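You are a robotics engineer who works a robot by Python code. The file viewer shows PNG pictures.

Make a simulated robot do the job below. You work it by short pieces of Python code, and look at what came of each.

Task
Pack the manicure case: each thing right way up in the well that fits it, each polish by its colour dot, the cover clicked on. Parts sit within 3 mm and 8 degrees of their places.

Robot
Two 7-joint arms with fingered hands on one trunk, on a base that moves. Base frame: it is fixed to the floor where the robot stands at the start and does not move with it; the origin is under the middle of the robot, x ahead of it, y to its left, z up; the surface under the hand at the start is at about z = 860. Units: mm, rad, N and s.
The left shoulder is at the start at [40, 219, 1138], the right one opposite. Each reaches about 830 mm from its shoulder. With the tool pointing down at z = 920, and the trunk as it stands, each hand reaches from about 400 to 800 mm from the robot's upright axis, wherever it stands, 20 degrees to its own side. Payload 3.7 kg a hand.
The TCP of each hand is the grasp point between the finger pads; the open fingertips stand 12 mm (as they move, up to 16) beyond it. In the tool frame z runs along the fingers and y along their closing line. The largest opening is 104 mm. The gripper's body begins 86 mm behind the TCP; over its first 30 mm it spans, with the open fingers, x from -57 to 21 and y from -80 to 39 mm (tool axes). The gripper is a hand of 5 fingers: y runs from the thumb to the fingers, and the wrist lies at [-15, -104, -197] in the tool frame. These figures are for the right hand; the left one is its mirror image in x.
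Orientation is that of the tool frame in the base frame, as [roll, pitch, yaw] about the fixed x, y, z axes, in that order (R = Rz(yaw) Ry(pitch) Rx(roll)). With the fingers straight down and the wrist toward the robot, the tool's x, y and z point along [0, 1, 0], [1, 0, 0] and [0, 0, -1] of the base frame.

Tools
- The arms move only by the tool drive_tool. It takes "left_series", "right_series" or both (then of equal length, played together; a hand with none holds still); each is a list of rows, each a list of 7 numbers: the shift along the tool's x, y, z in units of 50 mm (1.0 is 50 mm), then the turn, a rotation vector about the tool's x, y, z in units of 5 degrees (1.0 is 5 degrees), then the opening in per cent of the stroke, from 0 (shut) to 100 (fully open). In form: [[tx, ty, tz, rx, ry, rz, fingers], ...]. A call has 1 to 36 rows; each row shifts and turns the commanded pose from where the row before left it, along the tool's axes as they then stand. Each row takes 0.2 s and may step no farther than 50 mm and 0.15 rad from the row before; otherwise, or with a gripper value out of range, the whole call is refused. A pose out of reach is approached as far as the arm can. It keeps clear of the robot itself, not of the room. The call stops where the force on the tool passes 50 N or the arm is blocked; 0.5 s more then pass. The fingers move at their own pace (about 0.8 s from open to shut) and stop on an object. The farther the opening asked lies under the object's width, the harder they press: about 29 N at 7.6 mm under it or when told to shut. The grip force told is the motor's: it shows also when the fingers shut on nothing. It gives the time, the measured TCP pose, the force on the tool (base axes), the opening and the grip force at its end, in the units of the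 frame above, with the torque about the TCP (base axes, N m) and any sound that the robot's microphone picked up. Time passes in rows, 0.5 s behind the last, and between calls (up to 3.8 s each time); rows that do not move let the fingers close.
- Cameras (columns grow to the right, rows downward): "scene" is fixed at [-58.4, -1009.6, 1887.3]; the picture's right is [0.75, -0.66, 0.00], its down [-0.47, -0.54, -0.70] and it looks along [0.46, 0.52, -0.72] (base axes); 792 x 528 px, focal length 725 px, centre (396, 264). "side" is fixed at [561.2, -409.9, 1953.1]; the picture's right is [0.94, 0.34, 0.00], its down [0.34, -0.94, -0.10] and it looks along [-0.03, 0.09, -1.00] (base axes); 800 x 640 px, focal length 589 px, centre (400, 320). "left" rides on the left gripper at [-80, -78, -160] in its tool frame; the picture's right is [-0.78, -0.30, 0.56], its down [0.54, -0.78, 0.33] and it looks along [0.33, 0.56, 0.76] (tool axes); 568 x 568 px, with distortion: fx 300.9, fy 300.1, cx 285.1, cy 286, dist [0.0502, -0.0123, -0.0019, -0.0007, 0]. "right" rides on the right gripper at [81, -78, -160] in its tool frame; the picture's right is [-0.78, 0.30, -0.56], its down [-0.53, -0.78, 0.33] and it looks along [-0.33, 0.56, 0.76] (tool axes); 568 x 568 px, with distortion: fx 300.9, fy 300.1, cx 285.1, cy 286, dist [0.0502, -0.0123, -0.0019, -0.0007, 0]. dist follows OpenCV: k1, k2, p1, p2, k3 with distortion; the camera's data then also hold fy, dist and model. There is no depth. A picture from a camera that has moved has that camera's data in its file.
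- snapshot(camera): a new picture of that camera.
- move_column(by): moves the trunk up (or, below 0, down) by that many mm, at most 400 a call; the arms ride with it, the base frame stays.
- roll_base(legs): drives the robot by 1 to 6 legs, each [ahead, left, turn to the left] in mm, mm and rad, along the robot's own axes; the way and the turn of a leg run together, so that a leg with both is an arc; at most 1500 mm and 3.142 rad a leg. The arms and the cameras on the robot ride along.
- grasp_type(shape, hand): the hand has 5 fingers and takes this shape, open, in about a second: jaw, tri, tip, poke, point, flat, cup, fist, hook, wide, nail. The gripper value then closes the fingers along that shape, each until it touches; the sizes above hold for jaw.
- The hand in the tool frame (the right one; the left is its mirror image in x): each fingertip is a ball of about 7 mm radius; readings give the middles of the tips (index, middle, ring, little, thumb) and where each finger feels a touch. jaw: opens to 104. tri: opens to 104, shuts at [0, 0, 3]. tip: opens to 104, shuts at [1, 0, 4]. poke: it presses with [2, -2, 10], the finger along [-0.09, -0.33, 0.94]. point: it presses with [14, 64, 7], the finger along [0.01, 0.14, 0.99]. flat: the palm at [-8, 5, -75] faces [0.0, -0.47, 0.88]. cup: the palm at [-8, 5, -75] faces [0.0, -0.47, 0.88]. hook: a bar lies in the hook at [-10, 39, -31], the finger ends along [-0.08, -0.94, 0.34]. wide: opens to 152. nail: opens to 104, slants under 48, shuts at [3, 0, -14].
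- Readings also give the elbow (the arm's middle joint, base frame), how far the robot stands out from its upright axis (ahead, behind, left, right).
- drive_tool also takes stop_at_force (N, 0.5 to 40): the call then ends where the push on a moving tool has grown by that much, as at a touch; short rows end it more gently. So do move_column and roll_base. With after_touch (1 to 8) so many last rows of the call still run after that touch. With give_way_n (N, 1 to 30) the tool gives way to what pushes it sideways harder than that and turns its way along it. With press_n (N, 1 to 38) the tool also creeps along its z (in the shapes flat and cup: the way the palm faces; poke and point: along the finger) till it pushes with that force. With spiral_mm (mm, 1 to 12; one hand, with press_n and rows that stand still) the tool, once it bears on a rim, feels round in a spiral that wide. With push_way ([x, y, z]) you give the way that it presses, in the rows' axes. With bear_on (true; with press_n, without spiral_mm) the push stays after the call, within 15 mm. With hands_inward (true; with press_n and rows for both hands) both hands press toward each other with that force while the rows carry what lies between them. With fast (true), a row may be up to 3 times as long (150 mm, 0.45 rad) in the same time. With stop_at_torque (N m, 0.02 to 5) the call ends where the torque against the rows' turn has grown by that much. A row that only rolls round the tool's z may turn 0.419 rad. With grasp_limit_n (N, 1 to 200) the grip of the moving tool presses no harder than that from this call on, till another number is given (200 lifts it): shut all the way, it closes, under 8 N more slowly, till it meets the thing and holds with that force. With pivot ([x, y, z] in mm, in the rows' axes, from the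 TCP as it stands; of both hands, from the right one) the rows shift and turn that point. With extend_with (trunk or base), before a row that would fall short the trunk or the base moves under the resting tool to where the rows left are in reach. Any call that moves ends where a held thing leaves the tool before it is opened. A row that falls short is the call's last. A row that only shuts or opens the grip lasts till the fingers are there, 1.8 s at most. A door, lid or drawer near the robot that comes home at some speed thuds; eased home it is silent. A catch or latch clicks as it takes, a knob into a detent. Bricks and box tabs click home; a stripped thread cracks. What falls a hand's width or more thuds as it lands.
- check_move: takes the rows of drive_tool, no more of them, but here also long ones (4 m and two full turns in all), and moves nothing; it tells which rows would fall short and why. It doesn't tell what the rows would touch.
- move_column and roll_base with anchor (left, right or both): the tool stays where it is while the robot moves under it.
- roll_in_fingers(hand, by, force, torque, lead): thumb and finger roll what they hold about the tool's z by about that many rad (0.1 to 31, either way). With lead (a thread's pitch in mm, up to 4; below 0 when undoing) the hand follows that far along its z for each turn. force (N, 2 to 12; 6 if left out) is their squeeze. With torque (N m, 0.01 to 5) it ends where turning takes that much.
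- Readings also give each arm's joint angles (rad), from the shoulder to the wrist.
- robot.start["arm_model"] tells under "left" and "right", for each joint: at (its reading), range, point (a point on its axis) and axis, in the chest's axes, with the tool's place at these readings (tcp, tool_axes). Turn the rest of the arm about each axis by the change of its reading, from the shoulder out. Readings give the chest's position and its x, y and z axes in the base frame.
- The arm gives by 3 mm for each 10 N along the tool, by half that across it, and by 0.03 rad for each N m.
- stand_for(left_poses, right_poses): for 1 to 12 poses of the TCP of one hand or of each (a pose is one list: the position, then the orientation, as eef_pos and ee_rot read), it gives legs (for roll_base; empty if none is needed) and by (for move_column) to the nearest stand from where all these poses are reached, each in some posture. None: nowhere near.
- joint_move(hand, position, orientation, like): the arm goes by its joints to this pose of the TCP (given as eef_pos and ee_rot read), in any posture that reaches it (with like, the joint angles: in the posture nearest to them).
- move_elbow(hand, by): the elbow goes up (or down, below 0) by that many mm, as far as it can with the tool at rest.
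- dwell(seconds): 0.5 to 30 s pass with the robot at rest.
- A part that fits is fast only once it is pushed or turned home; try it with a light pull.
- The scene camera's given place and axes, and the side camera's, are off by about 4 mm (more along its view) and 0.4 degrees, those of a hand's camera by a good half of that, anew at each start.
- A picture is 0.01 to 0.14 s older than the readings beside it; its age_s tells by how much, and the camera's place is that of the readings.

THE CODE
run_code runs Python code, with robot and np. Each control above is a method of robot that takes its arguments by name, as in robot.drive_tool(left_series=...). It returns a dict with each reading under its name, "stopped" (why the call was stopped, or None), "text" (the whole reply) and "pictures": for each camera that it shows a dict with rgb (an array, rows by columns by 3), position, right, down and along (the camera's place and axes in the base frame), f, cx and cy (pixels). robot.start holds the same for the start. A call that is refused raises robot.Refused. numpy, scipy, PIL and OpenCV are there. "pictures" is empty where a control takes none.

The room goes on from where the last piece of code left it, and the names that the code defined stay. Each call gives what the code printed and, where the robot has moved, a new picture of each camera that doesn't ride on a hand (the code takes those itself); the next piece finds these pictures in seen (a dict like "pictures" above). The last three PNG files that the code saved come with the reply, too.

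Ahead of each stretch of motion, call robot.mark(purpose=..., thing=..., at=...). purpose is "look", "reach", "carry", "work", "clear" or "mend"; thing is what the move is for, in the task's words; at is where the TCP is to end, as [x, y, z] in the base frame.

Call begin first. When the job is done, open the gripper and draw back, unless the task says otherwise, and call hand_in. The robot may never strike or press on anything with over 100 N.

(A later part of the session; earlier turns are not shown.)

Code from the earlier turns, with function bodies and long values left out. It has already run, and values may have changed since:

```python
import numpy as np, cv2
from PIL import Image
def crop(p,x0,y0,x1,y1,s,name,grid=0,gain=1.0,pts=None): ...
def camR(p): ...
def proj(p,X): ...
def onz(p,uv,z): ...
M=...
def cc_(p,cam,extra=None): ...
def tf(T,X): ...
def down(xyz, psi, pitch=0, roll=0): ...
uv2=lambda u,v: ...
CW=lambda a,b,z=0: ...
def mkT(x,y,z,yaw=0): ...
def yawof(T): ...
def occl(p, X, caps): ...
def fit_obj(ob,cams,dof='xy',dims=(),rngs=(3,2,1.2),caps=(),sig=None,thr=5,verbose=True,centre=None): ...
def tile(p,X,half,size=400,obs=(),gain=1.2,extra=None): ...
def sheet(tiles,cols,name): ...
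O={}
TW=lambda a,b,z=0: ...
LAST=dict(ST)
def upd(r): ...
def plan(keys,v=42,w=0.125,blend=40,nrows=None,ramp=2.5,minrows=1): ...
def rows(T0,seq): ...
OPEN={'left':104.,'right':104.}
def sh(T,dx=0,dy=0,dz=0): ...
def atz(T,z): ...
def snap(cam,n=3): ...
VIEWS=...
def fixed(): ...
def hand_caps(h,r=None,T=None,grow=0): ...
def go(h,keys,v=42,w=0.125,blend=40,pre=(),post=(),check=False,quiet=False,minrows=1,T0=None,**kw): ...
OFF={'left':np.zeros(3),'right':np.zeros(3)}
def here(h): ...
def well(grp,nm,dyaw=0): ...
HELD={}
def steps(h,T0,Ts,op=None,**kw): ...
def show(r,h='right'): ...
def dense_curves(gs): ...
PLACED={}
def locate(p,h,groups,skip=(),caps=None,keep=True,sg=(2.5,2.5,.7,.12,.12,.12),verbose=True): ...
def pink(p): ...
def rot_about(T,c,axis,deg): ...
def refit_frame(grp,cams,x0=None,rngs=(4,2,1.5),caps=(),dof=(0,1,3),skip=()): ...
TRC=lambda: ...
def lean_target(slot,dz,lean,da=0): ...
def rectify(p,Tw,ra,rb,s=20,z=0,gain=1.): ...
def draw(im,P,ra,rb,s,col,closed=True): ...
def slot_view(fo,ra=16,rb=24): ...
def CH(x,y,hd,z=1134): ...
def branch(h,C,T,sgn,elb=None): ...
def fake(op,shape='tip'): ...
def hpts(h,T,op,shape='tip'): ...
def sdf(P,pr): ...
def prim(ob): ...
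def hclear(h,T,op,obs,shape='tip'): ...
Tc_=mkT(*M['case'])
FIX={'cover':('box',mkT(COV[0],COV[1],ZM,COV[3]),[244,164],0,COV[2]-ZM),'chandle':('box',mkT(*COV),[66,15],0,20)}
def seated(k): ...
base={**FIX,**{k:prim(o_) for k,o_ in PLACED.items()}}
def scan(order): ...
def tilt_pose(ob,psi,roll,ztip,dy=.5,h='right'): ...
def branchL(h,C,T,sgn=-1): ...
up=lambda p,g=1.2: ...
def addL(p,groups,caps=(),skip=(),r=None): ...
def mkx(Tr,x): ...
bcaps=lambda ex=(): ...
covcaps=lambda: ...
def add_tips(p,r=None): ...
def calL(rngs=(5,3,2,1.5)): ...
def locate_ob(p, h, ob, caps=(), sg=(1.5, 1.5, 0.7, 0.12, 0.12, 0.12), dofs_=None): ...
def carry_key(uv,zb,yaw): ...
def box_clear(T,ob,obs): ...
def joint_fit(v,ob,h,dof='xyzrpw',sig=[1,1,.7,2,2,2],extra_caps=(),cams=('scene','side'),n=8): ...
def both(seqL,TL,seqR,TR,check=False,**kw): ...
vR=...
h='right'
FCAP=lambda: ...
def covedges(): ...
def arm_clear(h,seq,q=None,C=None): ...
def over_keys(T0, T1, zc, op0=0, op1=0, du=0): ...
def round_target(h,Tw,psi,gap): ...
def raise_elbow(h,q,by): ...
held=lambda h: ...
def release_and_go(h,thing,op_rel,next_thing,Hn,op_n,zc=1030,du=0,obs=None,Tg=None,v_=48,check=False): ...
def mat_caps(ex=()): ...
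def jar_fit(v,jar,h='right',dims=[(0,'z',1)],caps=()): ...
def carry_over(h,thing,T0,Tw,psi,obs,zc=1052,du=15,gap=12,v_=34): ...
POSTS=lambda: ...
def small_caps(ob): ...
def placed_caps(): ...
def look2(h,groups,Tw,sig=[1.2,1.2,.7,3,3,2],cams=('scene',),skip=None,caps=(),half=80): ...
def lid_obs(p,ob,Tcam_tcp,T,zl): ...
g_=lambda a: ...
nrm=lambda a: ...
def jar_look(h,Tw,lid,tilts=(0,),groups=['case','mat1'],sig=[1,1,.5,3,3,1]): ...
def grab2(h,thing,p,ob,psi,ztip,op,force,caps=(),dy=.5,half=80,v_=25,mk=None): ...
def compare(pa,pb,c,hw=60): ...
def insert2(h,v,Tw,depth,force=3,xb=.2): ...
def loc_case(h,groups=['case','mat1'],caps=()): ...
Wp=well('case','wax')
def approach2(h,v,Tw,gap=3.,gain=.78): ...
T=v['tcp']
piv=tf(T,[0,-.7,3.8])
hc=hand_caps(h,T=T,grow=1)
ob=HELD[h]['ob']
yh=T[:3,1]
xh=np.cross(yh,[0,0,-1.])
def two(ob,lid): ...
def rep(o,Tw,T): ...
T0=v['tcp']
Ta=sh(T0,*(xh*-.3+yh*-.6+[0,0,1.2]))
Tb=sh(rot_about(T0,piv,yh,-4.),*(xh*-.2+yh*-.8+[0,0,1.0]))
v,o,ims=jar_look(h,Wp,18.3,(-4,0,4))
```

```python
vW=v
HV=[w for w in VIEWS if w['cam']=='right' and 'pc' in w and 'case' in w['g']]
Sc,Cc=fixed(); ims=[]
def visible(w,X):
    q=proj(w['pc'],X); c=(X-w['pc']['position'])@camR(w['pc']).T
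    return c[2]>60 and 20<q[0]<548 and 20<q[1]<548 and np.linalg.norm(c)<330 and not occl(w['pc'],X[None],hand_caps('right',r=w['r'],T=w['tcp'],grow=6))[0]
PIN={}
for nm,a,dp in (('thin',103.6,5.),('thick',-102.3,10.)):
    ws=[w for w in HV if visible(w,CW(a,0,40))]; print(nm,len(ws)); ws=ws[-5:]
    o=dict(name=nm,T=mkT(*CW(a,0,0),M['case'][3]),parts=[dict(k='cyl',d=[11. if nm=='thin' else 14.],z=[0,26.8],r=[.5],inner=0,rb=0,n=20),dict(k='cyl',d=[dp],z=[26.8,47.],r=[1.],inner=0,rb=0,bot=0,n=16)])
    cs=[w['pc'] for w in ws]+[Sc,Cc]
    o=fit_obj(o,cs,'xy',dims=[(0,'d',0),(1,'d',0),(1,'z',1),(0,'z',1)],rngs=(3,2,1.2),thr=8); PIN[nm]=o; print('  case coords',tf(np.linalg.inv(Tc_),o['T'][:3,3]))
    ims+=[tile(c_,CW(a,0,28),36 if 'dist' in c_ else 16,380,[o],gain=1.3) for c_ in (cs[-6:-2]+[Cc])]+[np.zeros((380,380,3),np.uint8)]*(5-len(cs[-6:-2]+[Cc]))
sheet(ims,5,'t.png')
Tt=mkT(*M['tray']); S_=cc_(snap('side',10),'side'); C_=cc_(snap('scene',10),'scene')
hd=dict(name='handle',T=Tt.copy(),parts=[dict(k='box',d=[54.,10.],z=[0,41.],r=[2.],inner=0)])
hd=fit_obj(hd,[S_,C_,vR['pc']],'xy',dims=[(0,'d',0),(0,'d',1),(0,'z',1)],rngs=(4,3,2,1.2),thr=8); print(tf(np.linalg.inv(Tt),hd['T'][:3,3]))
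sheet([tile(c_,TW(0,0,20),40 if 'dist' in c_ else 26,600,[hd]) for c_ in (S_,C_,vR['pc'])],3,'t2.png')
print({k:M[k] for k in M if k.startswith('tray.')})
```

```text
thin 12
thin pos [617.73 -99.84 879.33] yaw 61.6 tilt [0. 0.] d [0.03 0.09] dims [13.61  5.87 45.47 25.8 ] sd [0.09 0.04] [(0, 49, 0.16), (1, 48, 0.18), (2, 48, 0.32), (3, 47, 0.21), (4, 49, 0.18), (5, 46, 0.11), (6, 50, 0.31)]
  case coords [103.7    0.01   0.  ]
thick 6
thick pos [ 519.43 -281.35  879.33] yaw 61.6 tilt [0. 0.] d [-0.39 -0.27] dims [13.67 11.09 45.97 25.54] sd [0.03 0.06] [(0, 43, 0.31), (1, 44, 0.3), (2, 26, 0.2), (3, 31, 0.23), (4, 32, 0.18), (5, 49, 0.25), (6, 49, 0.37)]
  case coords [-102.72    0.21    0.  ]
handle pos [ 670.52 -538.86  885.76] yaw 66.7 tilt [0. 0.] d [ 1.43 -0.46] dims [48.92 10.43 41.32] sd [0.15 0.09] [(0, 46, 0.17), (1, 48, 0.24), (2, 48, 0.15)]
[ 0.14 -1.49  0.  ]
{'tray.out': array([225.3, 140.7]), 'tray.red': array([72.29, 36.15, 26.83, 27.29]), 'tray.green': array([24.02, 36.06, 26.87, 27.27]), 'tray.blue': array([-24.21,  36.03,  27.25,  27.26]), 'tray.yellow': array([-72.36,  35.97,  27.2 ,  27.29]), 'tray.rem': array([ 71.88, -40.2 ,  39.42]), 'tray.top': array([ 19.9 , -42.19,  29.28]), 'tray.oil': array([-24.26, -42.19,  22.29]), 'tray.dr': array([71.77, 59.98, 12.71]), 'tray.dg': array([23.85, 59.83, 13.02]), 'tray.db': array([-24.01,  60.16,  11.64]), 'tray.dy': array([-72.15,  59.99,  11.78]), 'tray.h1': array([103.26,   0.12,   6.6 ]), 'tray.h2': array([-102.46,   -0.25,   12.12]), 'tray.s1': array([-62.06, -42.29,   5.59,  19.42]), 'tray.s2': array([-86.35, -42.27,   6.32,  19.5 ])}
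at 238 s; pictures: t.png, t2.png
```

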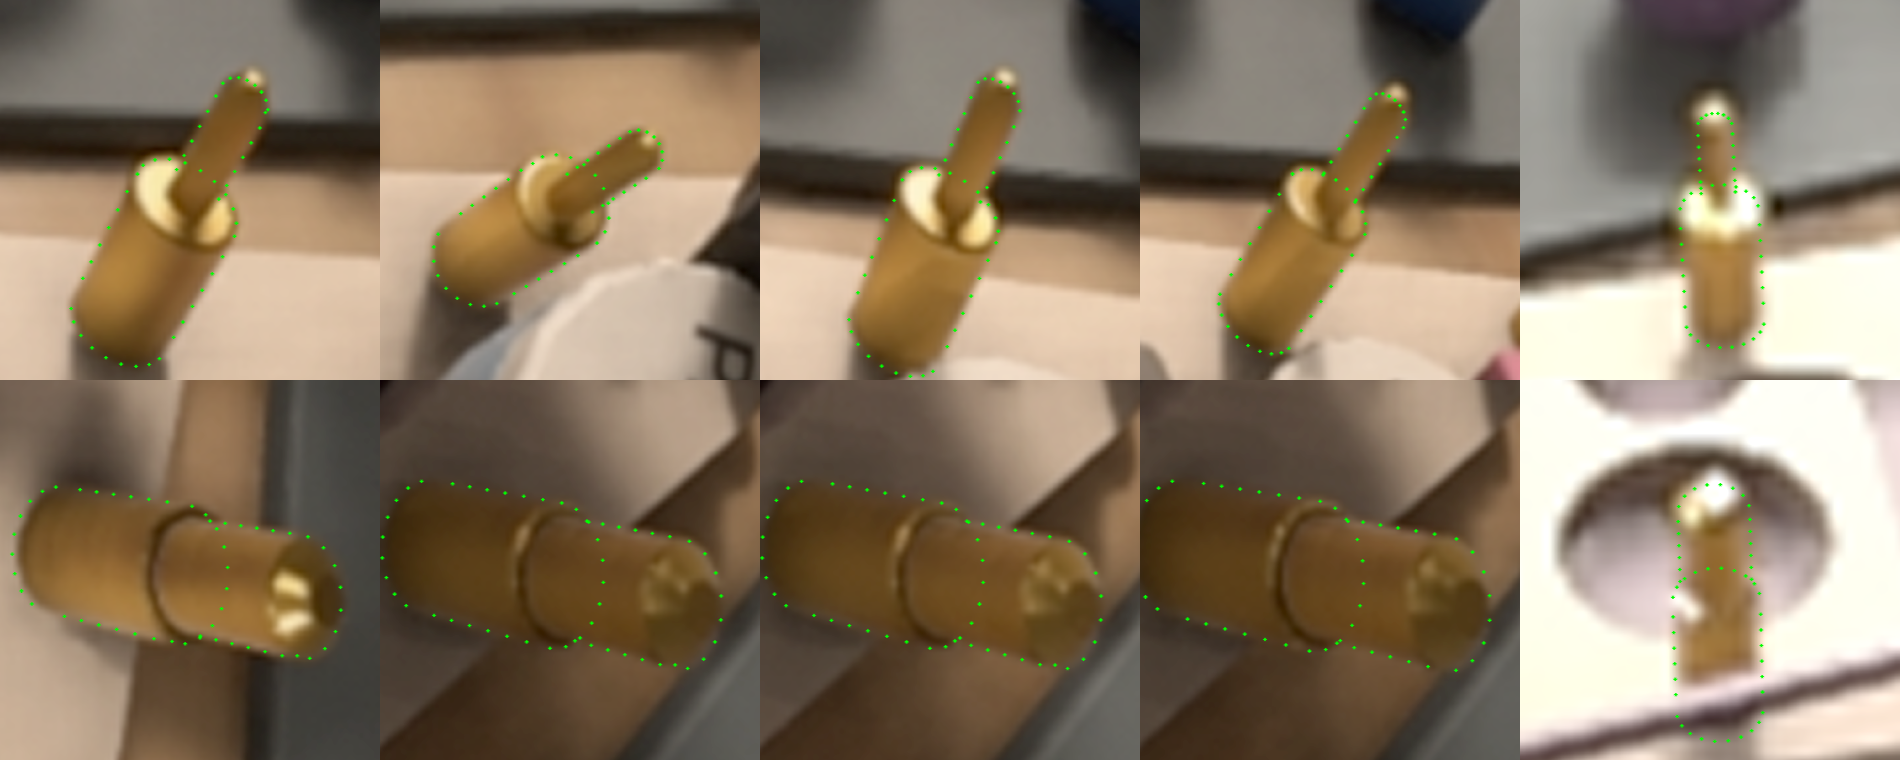

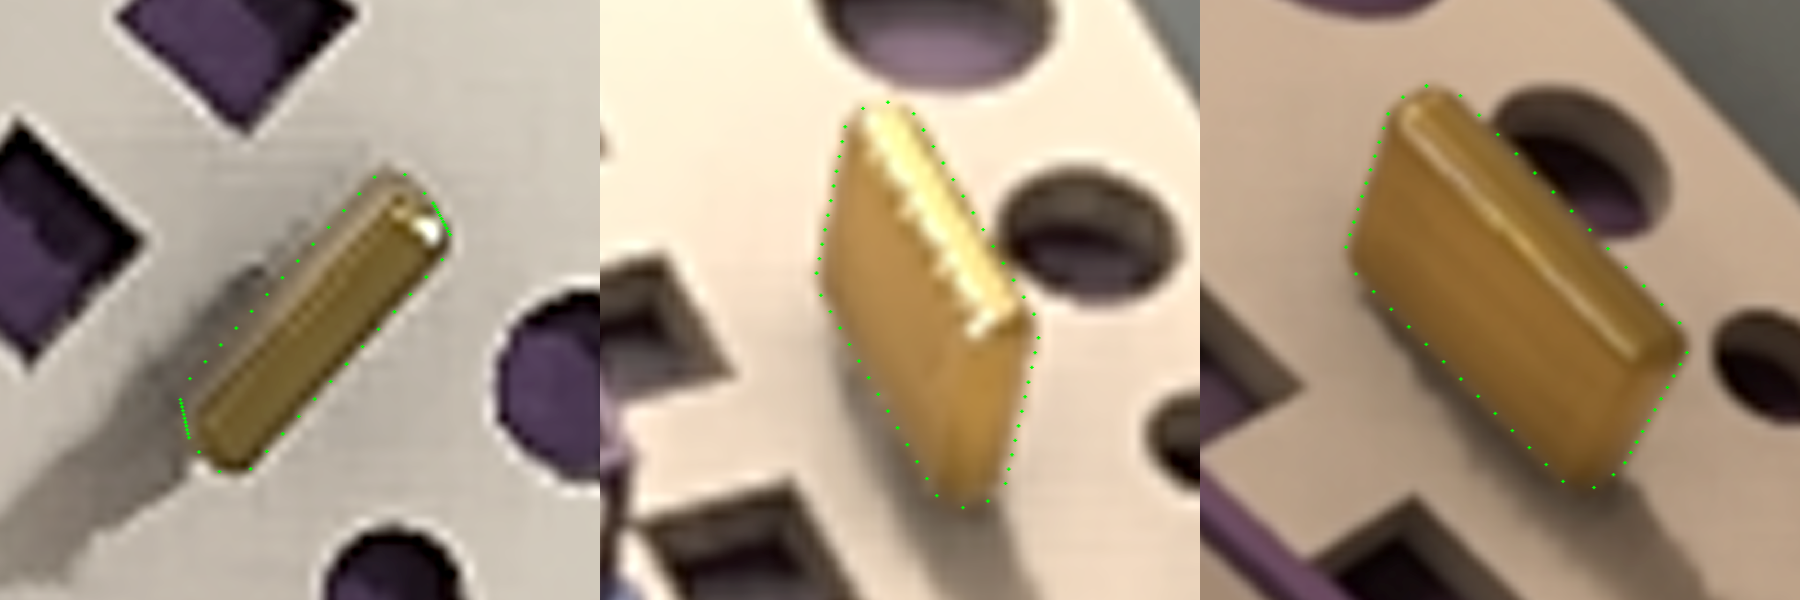

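```python
PLACED['wax']=dict(HELD[h]['ob'],T=sh(Wp,dz=-11))
FIX['pinthin']=('cyl',Tc_@mkT(103.7,0,0),[13.5],0,49); FIX['pinthick']=('cyl',Tc_@mkT(-102.7,0,0),[13.5],0,49); base.update(FIX)
def tray_obs(Tt,files=True,handle=True):
    o={'tray':('box',Tt,[225.3,140.7],-18.6,0)}
    if files: o.update({'fileA':('box',Tt@mkT(-62,-42.3,0),[14,20],0,62),'fileB':('box',Tt@mkT(-86.3,-42.3,0),[16,20],0,62)})
    if handle: o['handle']=('box',Tt@mkT(.14,-1.5,0),[49,10.4],0,41.3)
    return o
def handle_pose(Tt,ztip,dy=.8):
    T=down(tf(Tt,[.14,-1.5,ztip+3.7]),yawof(Tt)-90); T[:3,3]+=T[:3,1]*dy; return T
Tg=handle_pose(Tt,25); Hn=sh(Tg,dz=38); print(Tg[:3,3],hclear(h,Tg,32,{**FIX,**tray_obs(Tt,handle=False)},'tri'),hclear(h,Hn,104,{**FIX,**tray_obs(Tt)},'tri'))
T0=here(h); k0=sh(T0,dz=.3); k1=sh(T0,dz=45)
ka=down((*uv2(575,-40),1025),8); kb=down((*uv2(700,-150),1050),-8); kc=atz(Hn,1010)
seq=[(k0,43)]+plan([(k0,43),(k1,43),(ka,50),(kb,60),(kc,70),(Hn,80)],v=48,blend=60)
obsR={**base,**tray_obs(Tt)}
print([hclear(h,T,o_,obsR) for T,o_ in seq]); arm_clear(h,seq); t=robot.check_move(right_series=rows(T0,seq))['text']; print(t[:80])
if 'every row is in reach' in t and min(hclear(h,T,o_,obsR)[0] for T,o_ in seq[4:])>12:
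    robot.mark(purpose='clear',thing='wax',at=list(map(float,k1[:3,3])))
    r=steps(h,T0,[k0],[43]); HELD.pop(h,None)
    robot.mark(purpose='reach',thing='upper tray',at=list(map(float,Tg[:3,3])))
    r=upd(robot.drive_tool(right_series=rows(k0,seq[1:]))); OPEN[h]=80; show(r,h); print((here(h)-Hn)[:3,3])
    base['wax']=prim(PLACED['wax'])
    S_=cc_(snap('side',12),'side'); C_=cc_(snap('scene',12),'scene'); pT=snap(h,6)
    sheet([tile(S_,CW(0,0,0),80,900,[]),tile(C_,CW(0,0,0),70,900,[])],2,'t.png'); Image.fromarray(up(pT)).save('t2.png')
```

```text
[ 671.26 -539.18  914.46] (7.3, 'fileA') (25.9, 'cover')
[(7.3, 'tips'), (7.6, 'post-103+62'), (15.7, 'post-103+62'), (51.2, 'post-103+62'), (74.2, 'pinthick'), (79.0, 'cover'), (59.2, 'cover'), (44.9, 'cover'), (37.9, 'cover'), (32.4, 'cover'), (22.0, 'cover'), (24.7, 'cover'), (39.4, 'cover'), (35.6, 'cover'), (29.7, 'fileA')]
  arm: forearm 50 upper 68 end 86 101 elbow z [1082, 1086, 1099, 1119, 1138, 1151, 1157, 1162, 1166, 1167, 1166, 1167, 1160, 1148, 1144] err 0.0 margin 0.48
every row is in reach
right fingertips at the last pose, as now bent (base frame
t=239.0 right [ 495.99 -225.34  891.48] psi 14.9 zax [ 0.98 -3.83] F [-0.2, 0.0, 0.8] open 41.5 grip 0.1 elb [ 237. -501. 1081.] stop: None
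t=242.3 right [ 669.99 -540.94  949.28] psi -23.2 zax [-0.24  0.1 ] F [0.0, 0.9, 0.3] open 81.6 grip 0.0 elb [ 273. -493. 1143.] stop: None
[-1.27 -1.75 -3.17]
at 242 s; pictures: scene, side, t.png, t2.png
```

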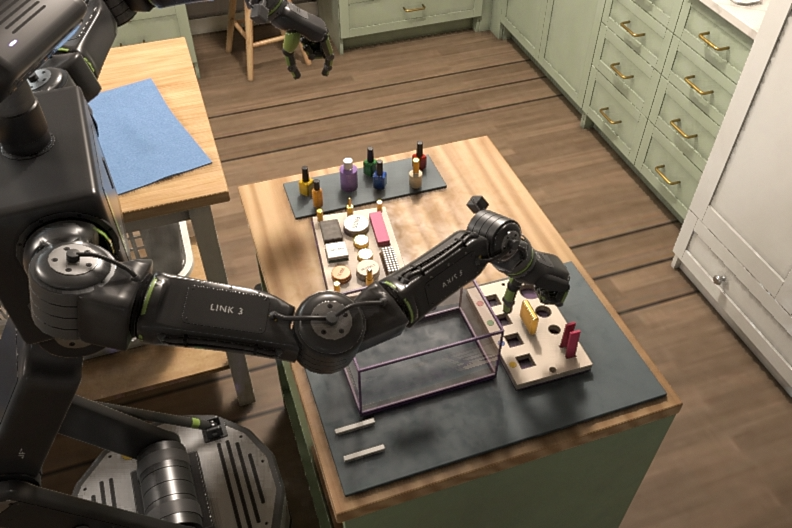

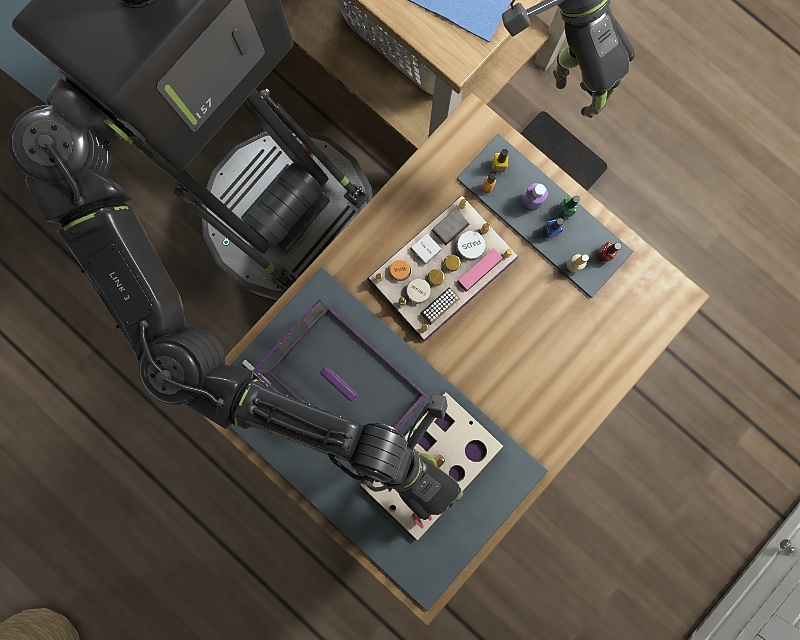

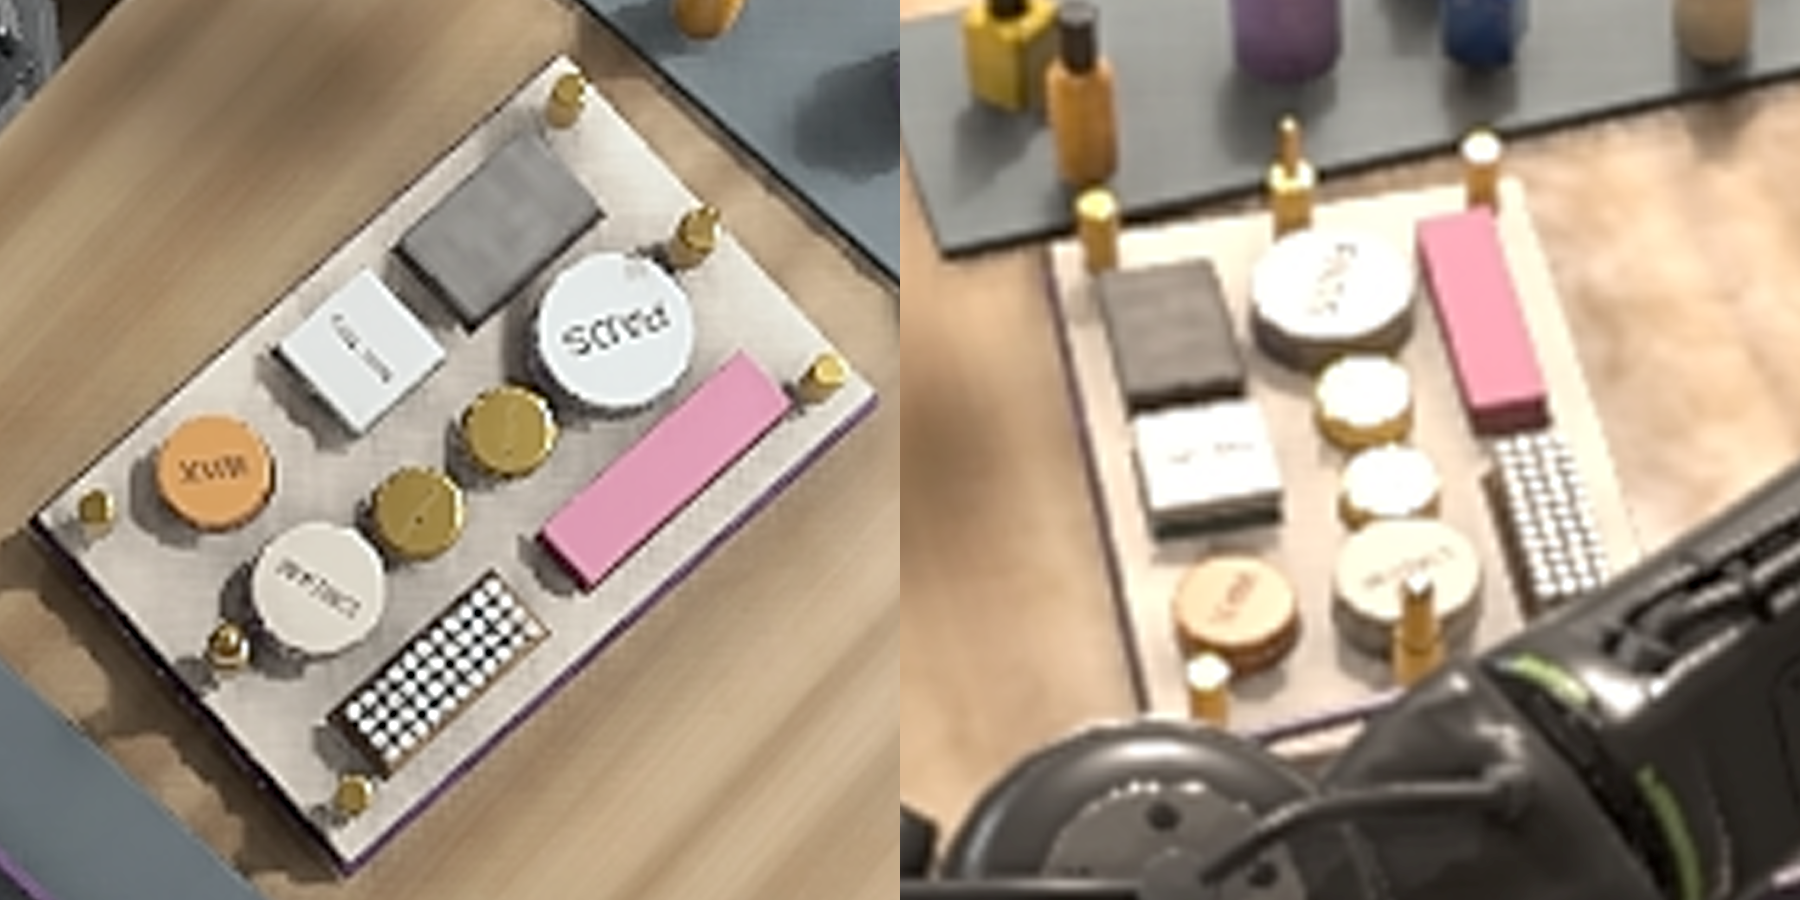

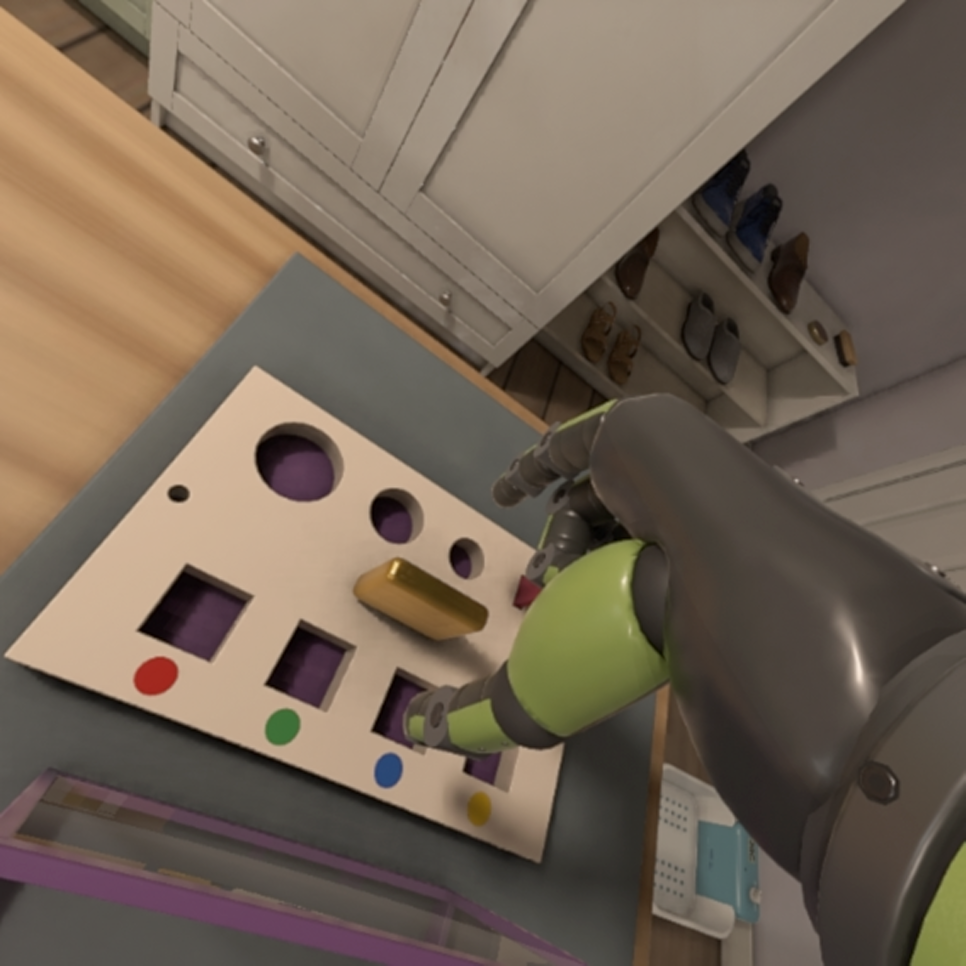

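```python
pL2=snap('left',8); rL2=dict(LAST); OFF['left']=np.zeros(3)
vL2=locate(pL2,'left',['case','mat1','table'],skip=[k for k in M if k.startswith('case.') and k!='case.out'],caps=placed_caps()+bcaps(),keep=False)
ims=[]; 
for k,o_ in PLACED.items():
    nm={'potA':'p1','potB':'p2'}.get(k,k); Tw=well('case',nm); pa=o_['parts'][0]; z1=pa['z'][1]
    top=dict(pa,z=[11.2,z1],bot=0); o=dict(name=k,T=sh(Tw,dz=-11),parts=[top])
    cs=[S_,C_]+([vL2['pc']] if k in('pum','buf','pads') else [])
    try:
        o=fit_obj(o,cs,'xyz',sig=[.6,.6,3,1,1,1],rngs=(2.5,2,1.2),verbose=False); d=np.linalg.inv(Tw)@o['T']; print(k,d[:3,3].round(1))
    except Exception as e: print(k,e)
    ims.append(o)
sheet([tile(C_,CW(0,0,0),66,950,ims,gain=.8),tile(vW['pc'],CW(-10,10,0),200,950,ims,gain=1.2)],2,'t.png')
Image.fromarray(tile(vL2['pc'],CW(60,0,0),110,900,ims)).save('t2.png')
```

```text
located: 254/314 pts, med 0.09 px; tcp [ 664.23   66.24 1119.94] d [ 0.52  1.11  0.9   0.03 -0.04 -0.02]
pum [  0.3   0.5 -12.2]
buf [  0.5   0.7 -10.5]
brush [  0.   -0.4 -11. ]
potA [-0.7 -0.3 -9.8]
tips [  0.5  -0.9 -11. ]
potB [ -1.    0.1 -10. ]
pads [  0.3  -0.2 -11.3]
cream [  0.4  -1.1 -11.6]
wax [ -0.5   0.6 -11.8]
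at 242 s; pictures: t.png, t2.png
```

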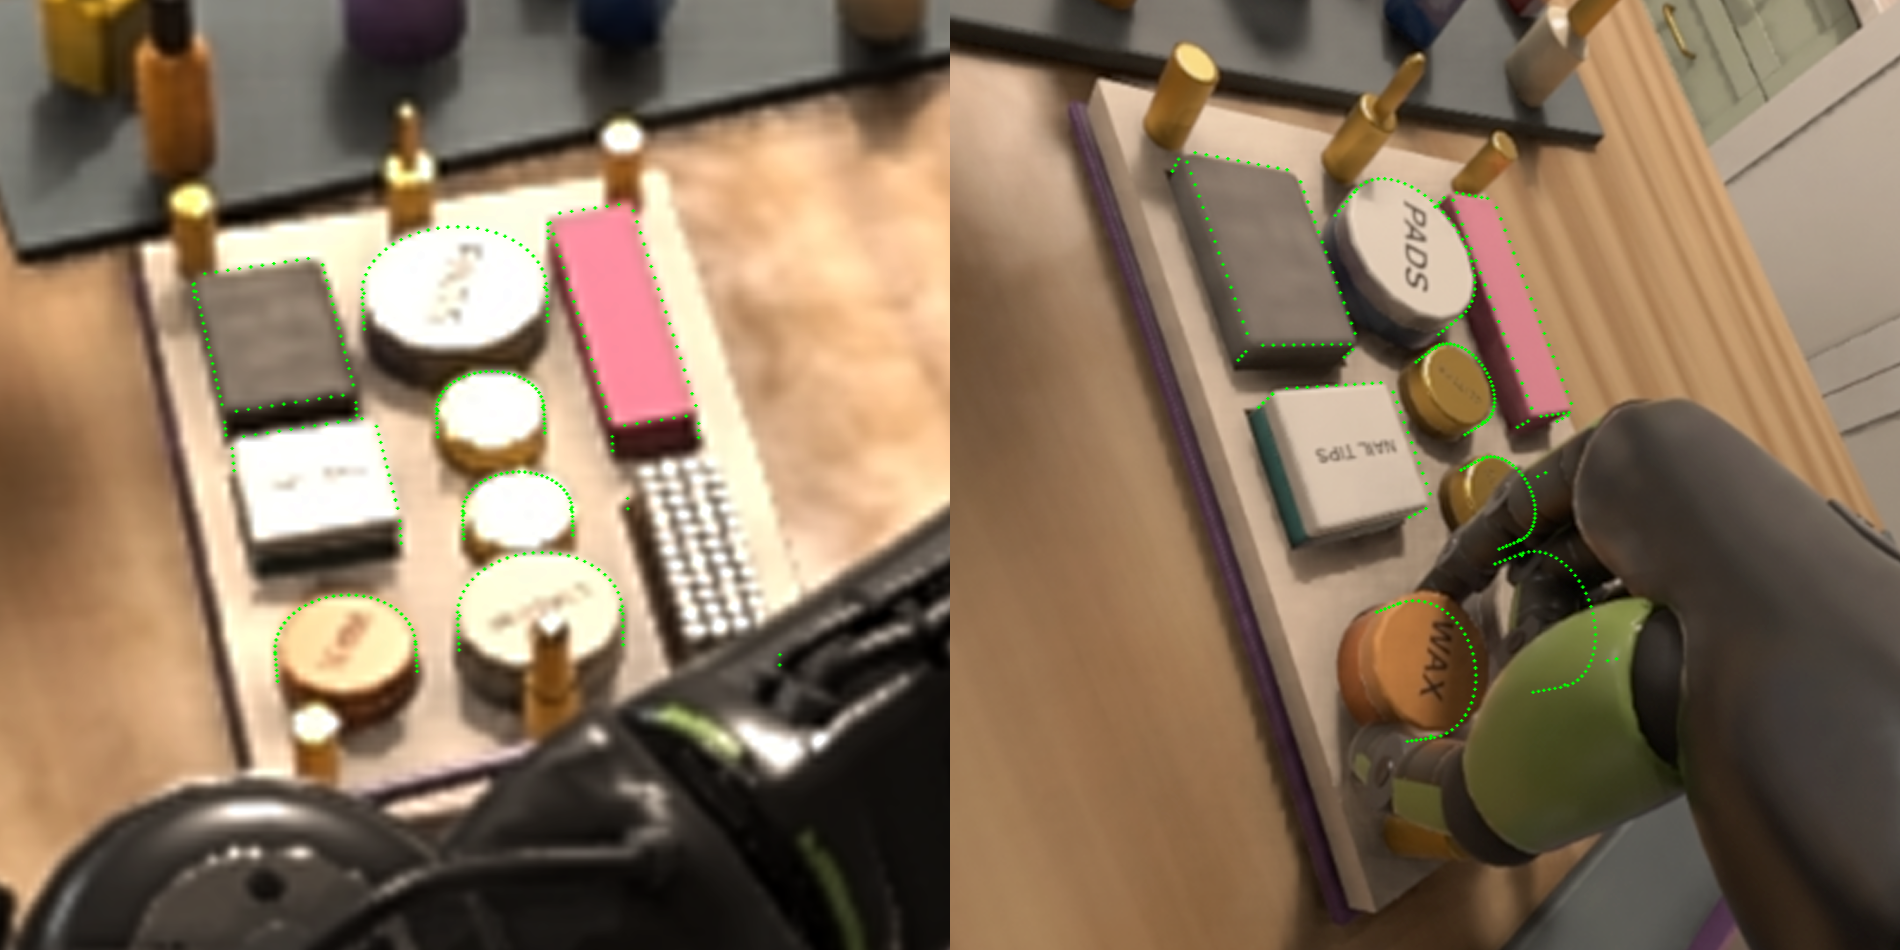

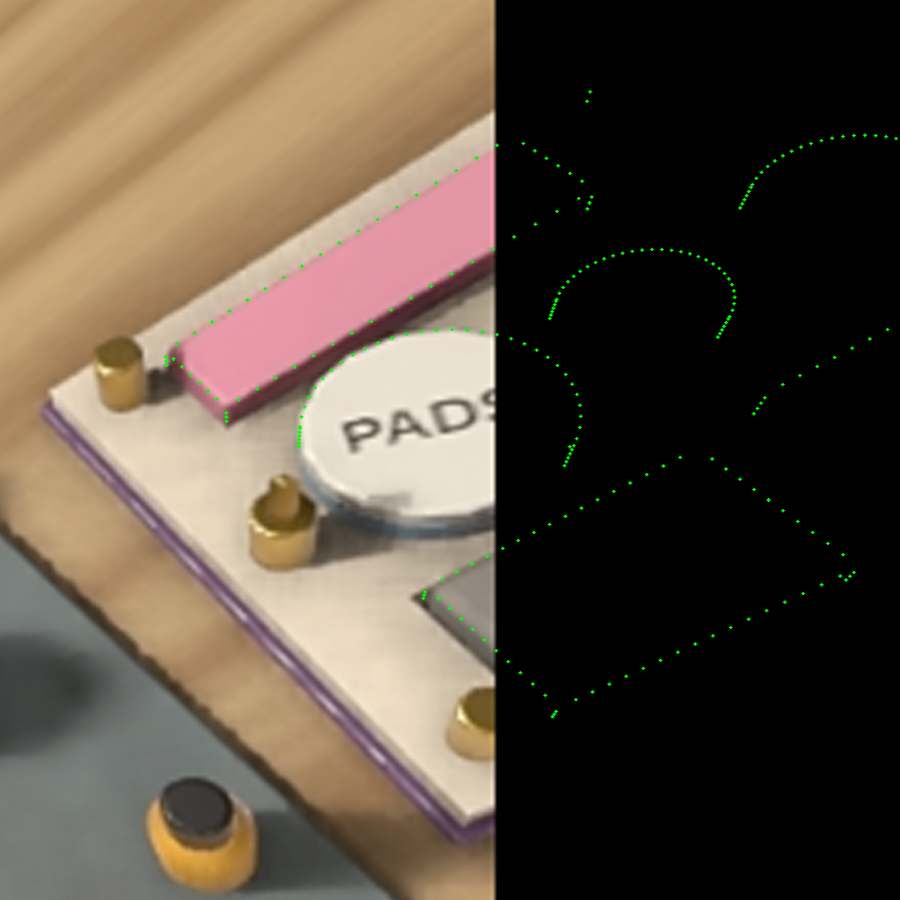

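```python
print(O['buf']['T'][:3,3],yawof(O['buf']['T']),O['buf']['parts'])
# find the block in the start pictures by colour
g0=pink(Sc)['rgb'][...,0]; n_,lab,st,cen=cv2.connectedComponentsWithStats((g0>110).astype(np.uint8)); 
cands=[(st[i,4],cen[i],onz(Sc,cen[i],885)) for i in range(1,n_) if st[i,4]>150]; print([(a,np.round(c)) for a,b,c in cands])
B0=max(cands,key=lambda a:a[0])[2]
ims=[tile(Sc,B0,36,480),tile(Cc,B0,36,480),tile(S_,PLACED['buf']['T'][:3,3],36,480),tile(C_,PLACED['buf']['T'][:3,3],36,480)]
ws=[]
for i,w in enumerate(VIEWS):
    if w['cam']!='right': continue
    g_0=pink(w['p'])['rgb'][...,0]; n_,lab,st,cen=cv2.connectedComponentsWithStats((g_0>80).astype(np.uint8))
    if n_>1:
        j=1+np.argmax(st[1:,4])
        if st[j,4]>2500: ws.append((i,cen[j],st[j,4],w.get('r',{}).get('clock')))
print([(a,c,d) for a,b,c,d in ws])
for i,c,a,t in ws[:8]:
    c=np.clip(c,110,457).astype(int); im=cv2.resize(crop(VIEWS[i]['p'],c[0]-110,c[1]-110,c[0]+110,c[1]+110,2,None,0,1.4),(480,480)); cv2.putText(im,'%d t=%s'%(i,t),(5,20),0,.7,(255,255,0),2); ims.append(im)
sheet(ims,4,'t.png')
```

```text
[ 723.43 -690.85  867.  ] 52.92411296739643 [{'k': 'box', 'd': [89.6, 24.2], 'z': [0, np.float64(23.776311725384065)]}]
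[(np.int32(221), array([ 463., -458.,  885.])), (np.int32(410), array([ 789., -610.,  885.])), (np.int32(403), array([ 585., -687.,  885.])), (np.int32(714), array([ 724., -690.,  885.]))]
[(12, np.int32(4168), 26.3), (13, np.int32(4238), 28.8), (14, np.int32(3689), 32.2), (15, np.int32(4312), 34.2), (16, np.int32(4230), 36.3), (17, np.int32(4539), 39.3), (18, np.int32(4361), 40.0), (23, np.int32(8450), 56.3), (24, np.int32(8780), 57.0), (28, np.int32(3744), 71.1), (29, np.int32(4372), 73.6), (41, np.int32(8374), 193.6)]
at 242 s; pictures: t.png
```

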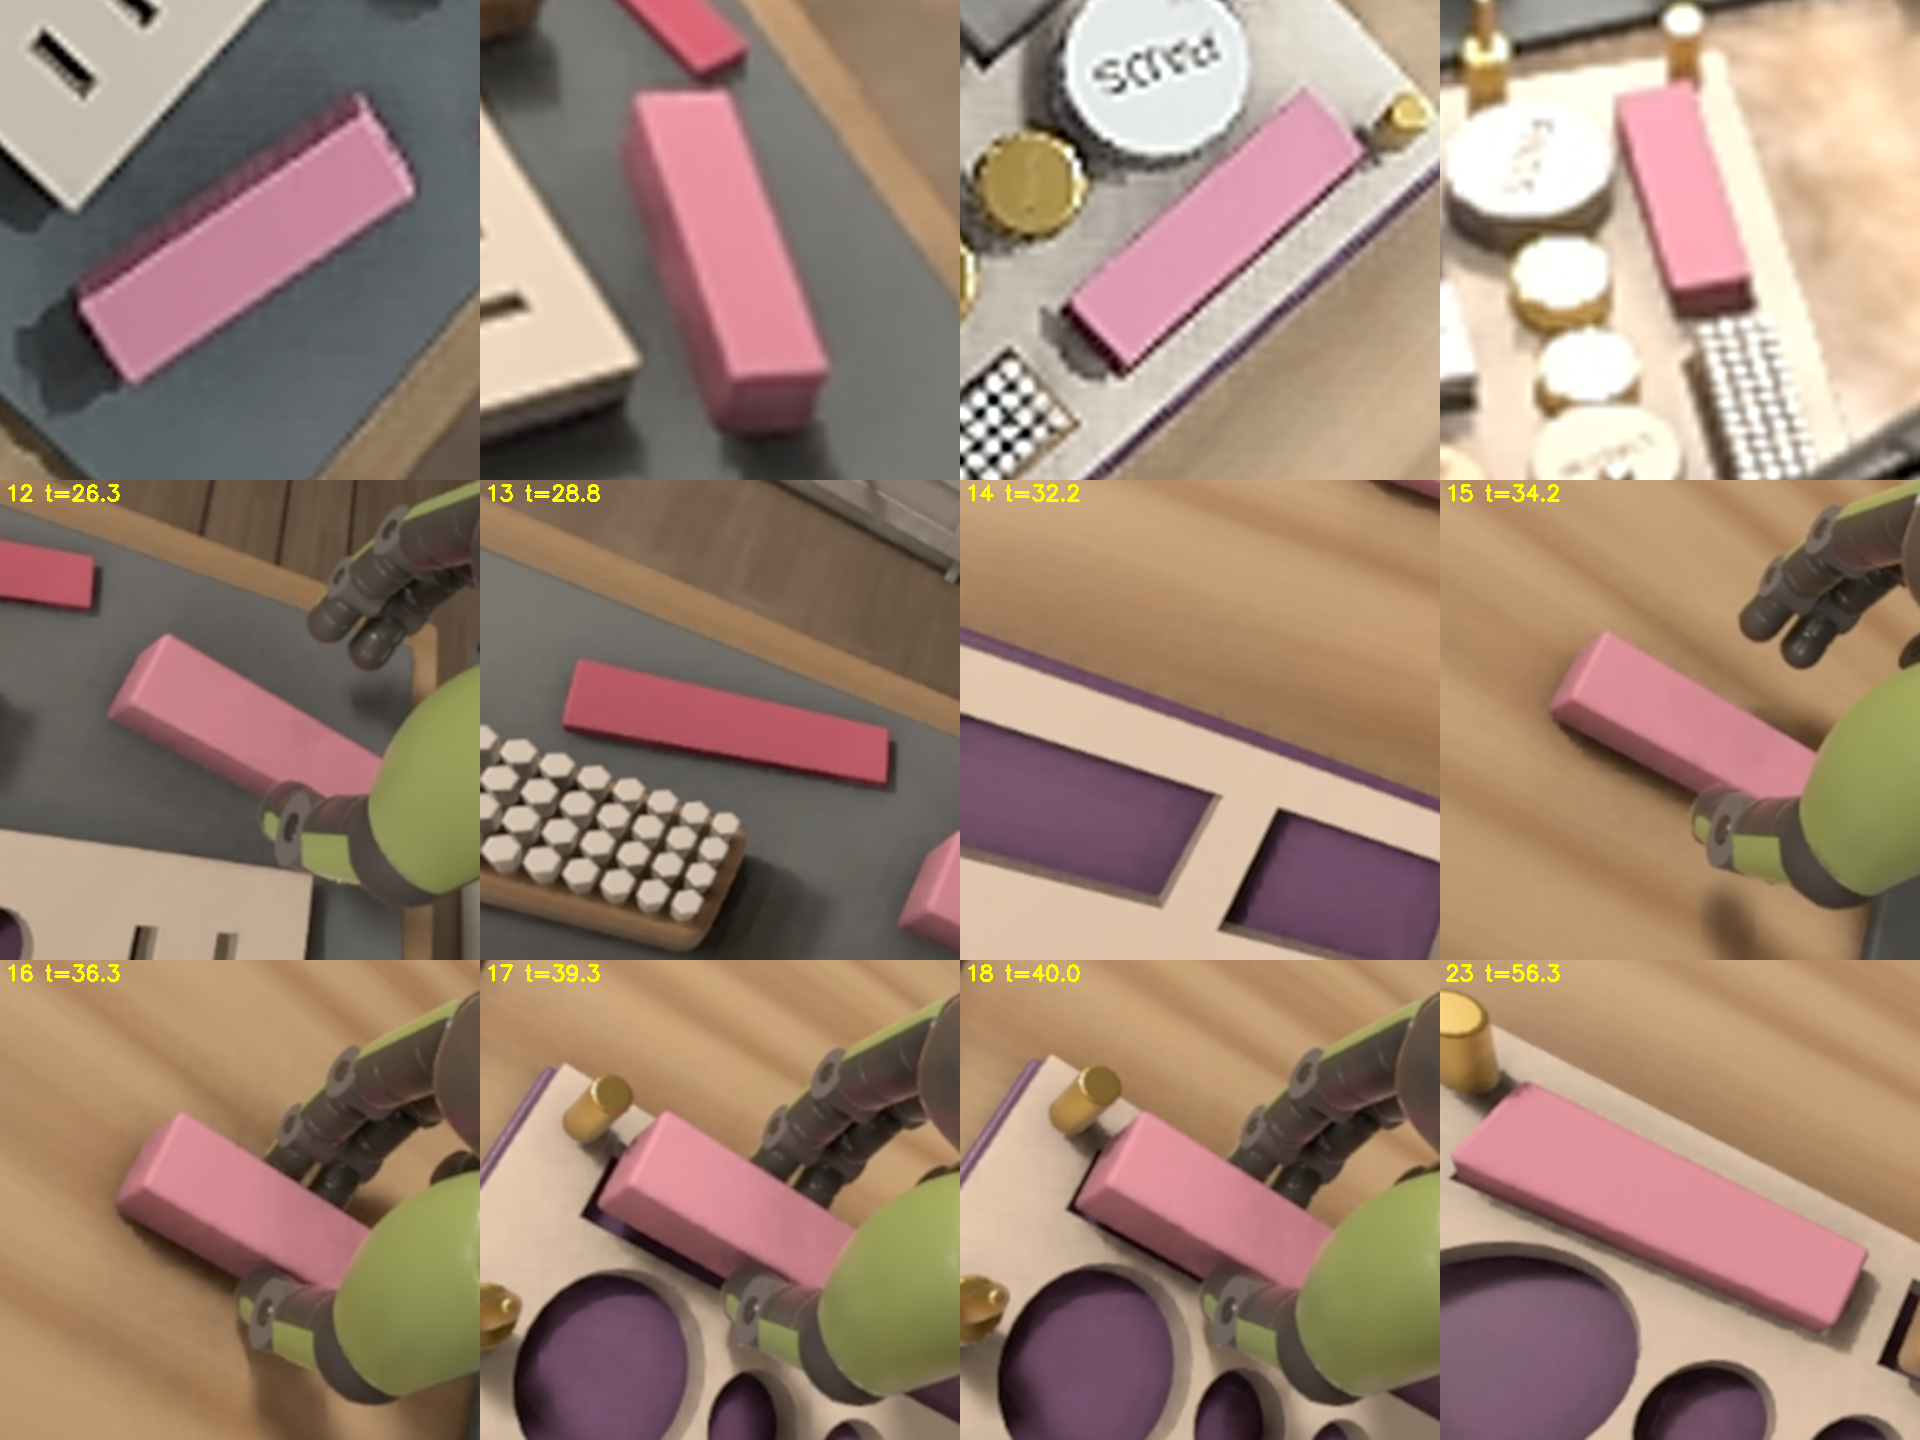

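```python
robot.mark(purpose='reach',thing='upper tray',at=list(map(float,Tg[:3,3])))
r=upd(robot.grasp_type(shape='tri',hand='right')); OPEN[h]=104; show(r,h)
def tray_caps(Tt): return [(tf(Tt,[-20,-1.5,10]),tf(Tt,[20,-1.5,10]),13),(tf(Tt,[-20,-1.5,32]),tf(Tt,[20,-1.5,32]),13)]+[(tf(Tt,[a,-42,0]),tf(Tt,[a,-42,60]),13) for a in(-62,-86)]
v=locate(snap(h,5),h,['tray','mat2'],keep=False,caps=tray_caps(Tt)+covedges())
Tg=handle_pose(Tt,25); Tg[:3,3]+=Tg[:3,0]*1.0
r=go(h,[(sh(Tg,dz=14),40),(sh(Tg,dz=.5),27)],v=14,blend=5,T0=v['tcp'])
v=locate(snap(h,5),h,['tray','mat2'],keep=False,caps=tray_caps(Tt)+covedges())
tips=tf(np.linalg.inv(Tt),tf(v['tcp'],np.array(LAST['right_fingertips']))); print('tips in tray frame',tips.round(1).tolist(),(Tg-v['tcp'])[:3,3])
C_=cc_(snap('scene',8),'scene')
sheet([tile(v['pc'],TW(0,0,25),110,900,[hd],gain=1.35),tile(C_,TW(-30,-10,30),45,900,[],gain=1.3)],2,'t.png')
```

```text
t=243.2 right [ 669.89 -541.14  948.78] psi -23.2 zax [-0.26  0.05] F [0.5, -0.7, 0.3] open 95.7 grip 0.0 elb [ 273. -493. 1143.] stop: None
  located: 389/490 pts, med 0.16 px; tcp [ 670.16 -542.24  950.6 ] d [ 1.16  0.08  0.23  0.05 -0.01 -0.07]
t=245.0 right [ 674.66 -537.44  916.7 ] psi -23.3 zax [0.36 0.03] F [0.5, 0.1, -0.6] open 31.4 grip 0.1 elb [ 276. -488. 1129.] stop: None
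    rows 6 err [3.   0.82 1.74] [ 0.03 -0.36  0.06]
  located: 300/449 pts, med 0.20 px; tcp [ 674.71 -537.94  915.77] d [ 0.38 -0.86 -0.36  0.1   0.03  0.01]
tips in tray frame [[12.2, -22.4, 26.2], [-6.1, -23.3, 25.8], [-23.0, 3.0, 86.9], [-33.5, 3.8, 93.1], [2.1, 19.9, 28.0]] [-3.05 -0.32 -1.32]
at 245 s; pictures: scene, side, t.png
```

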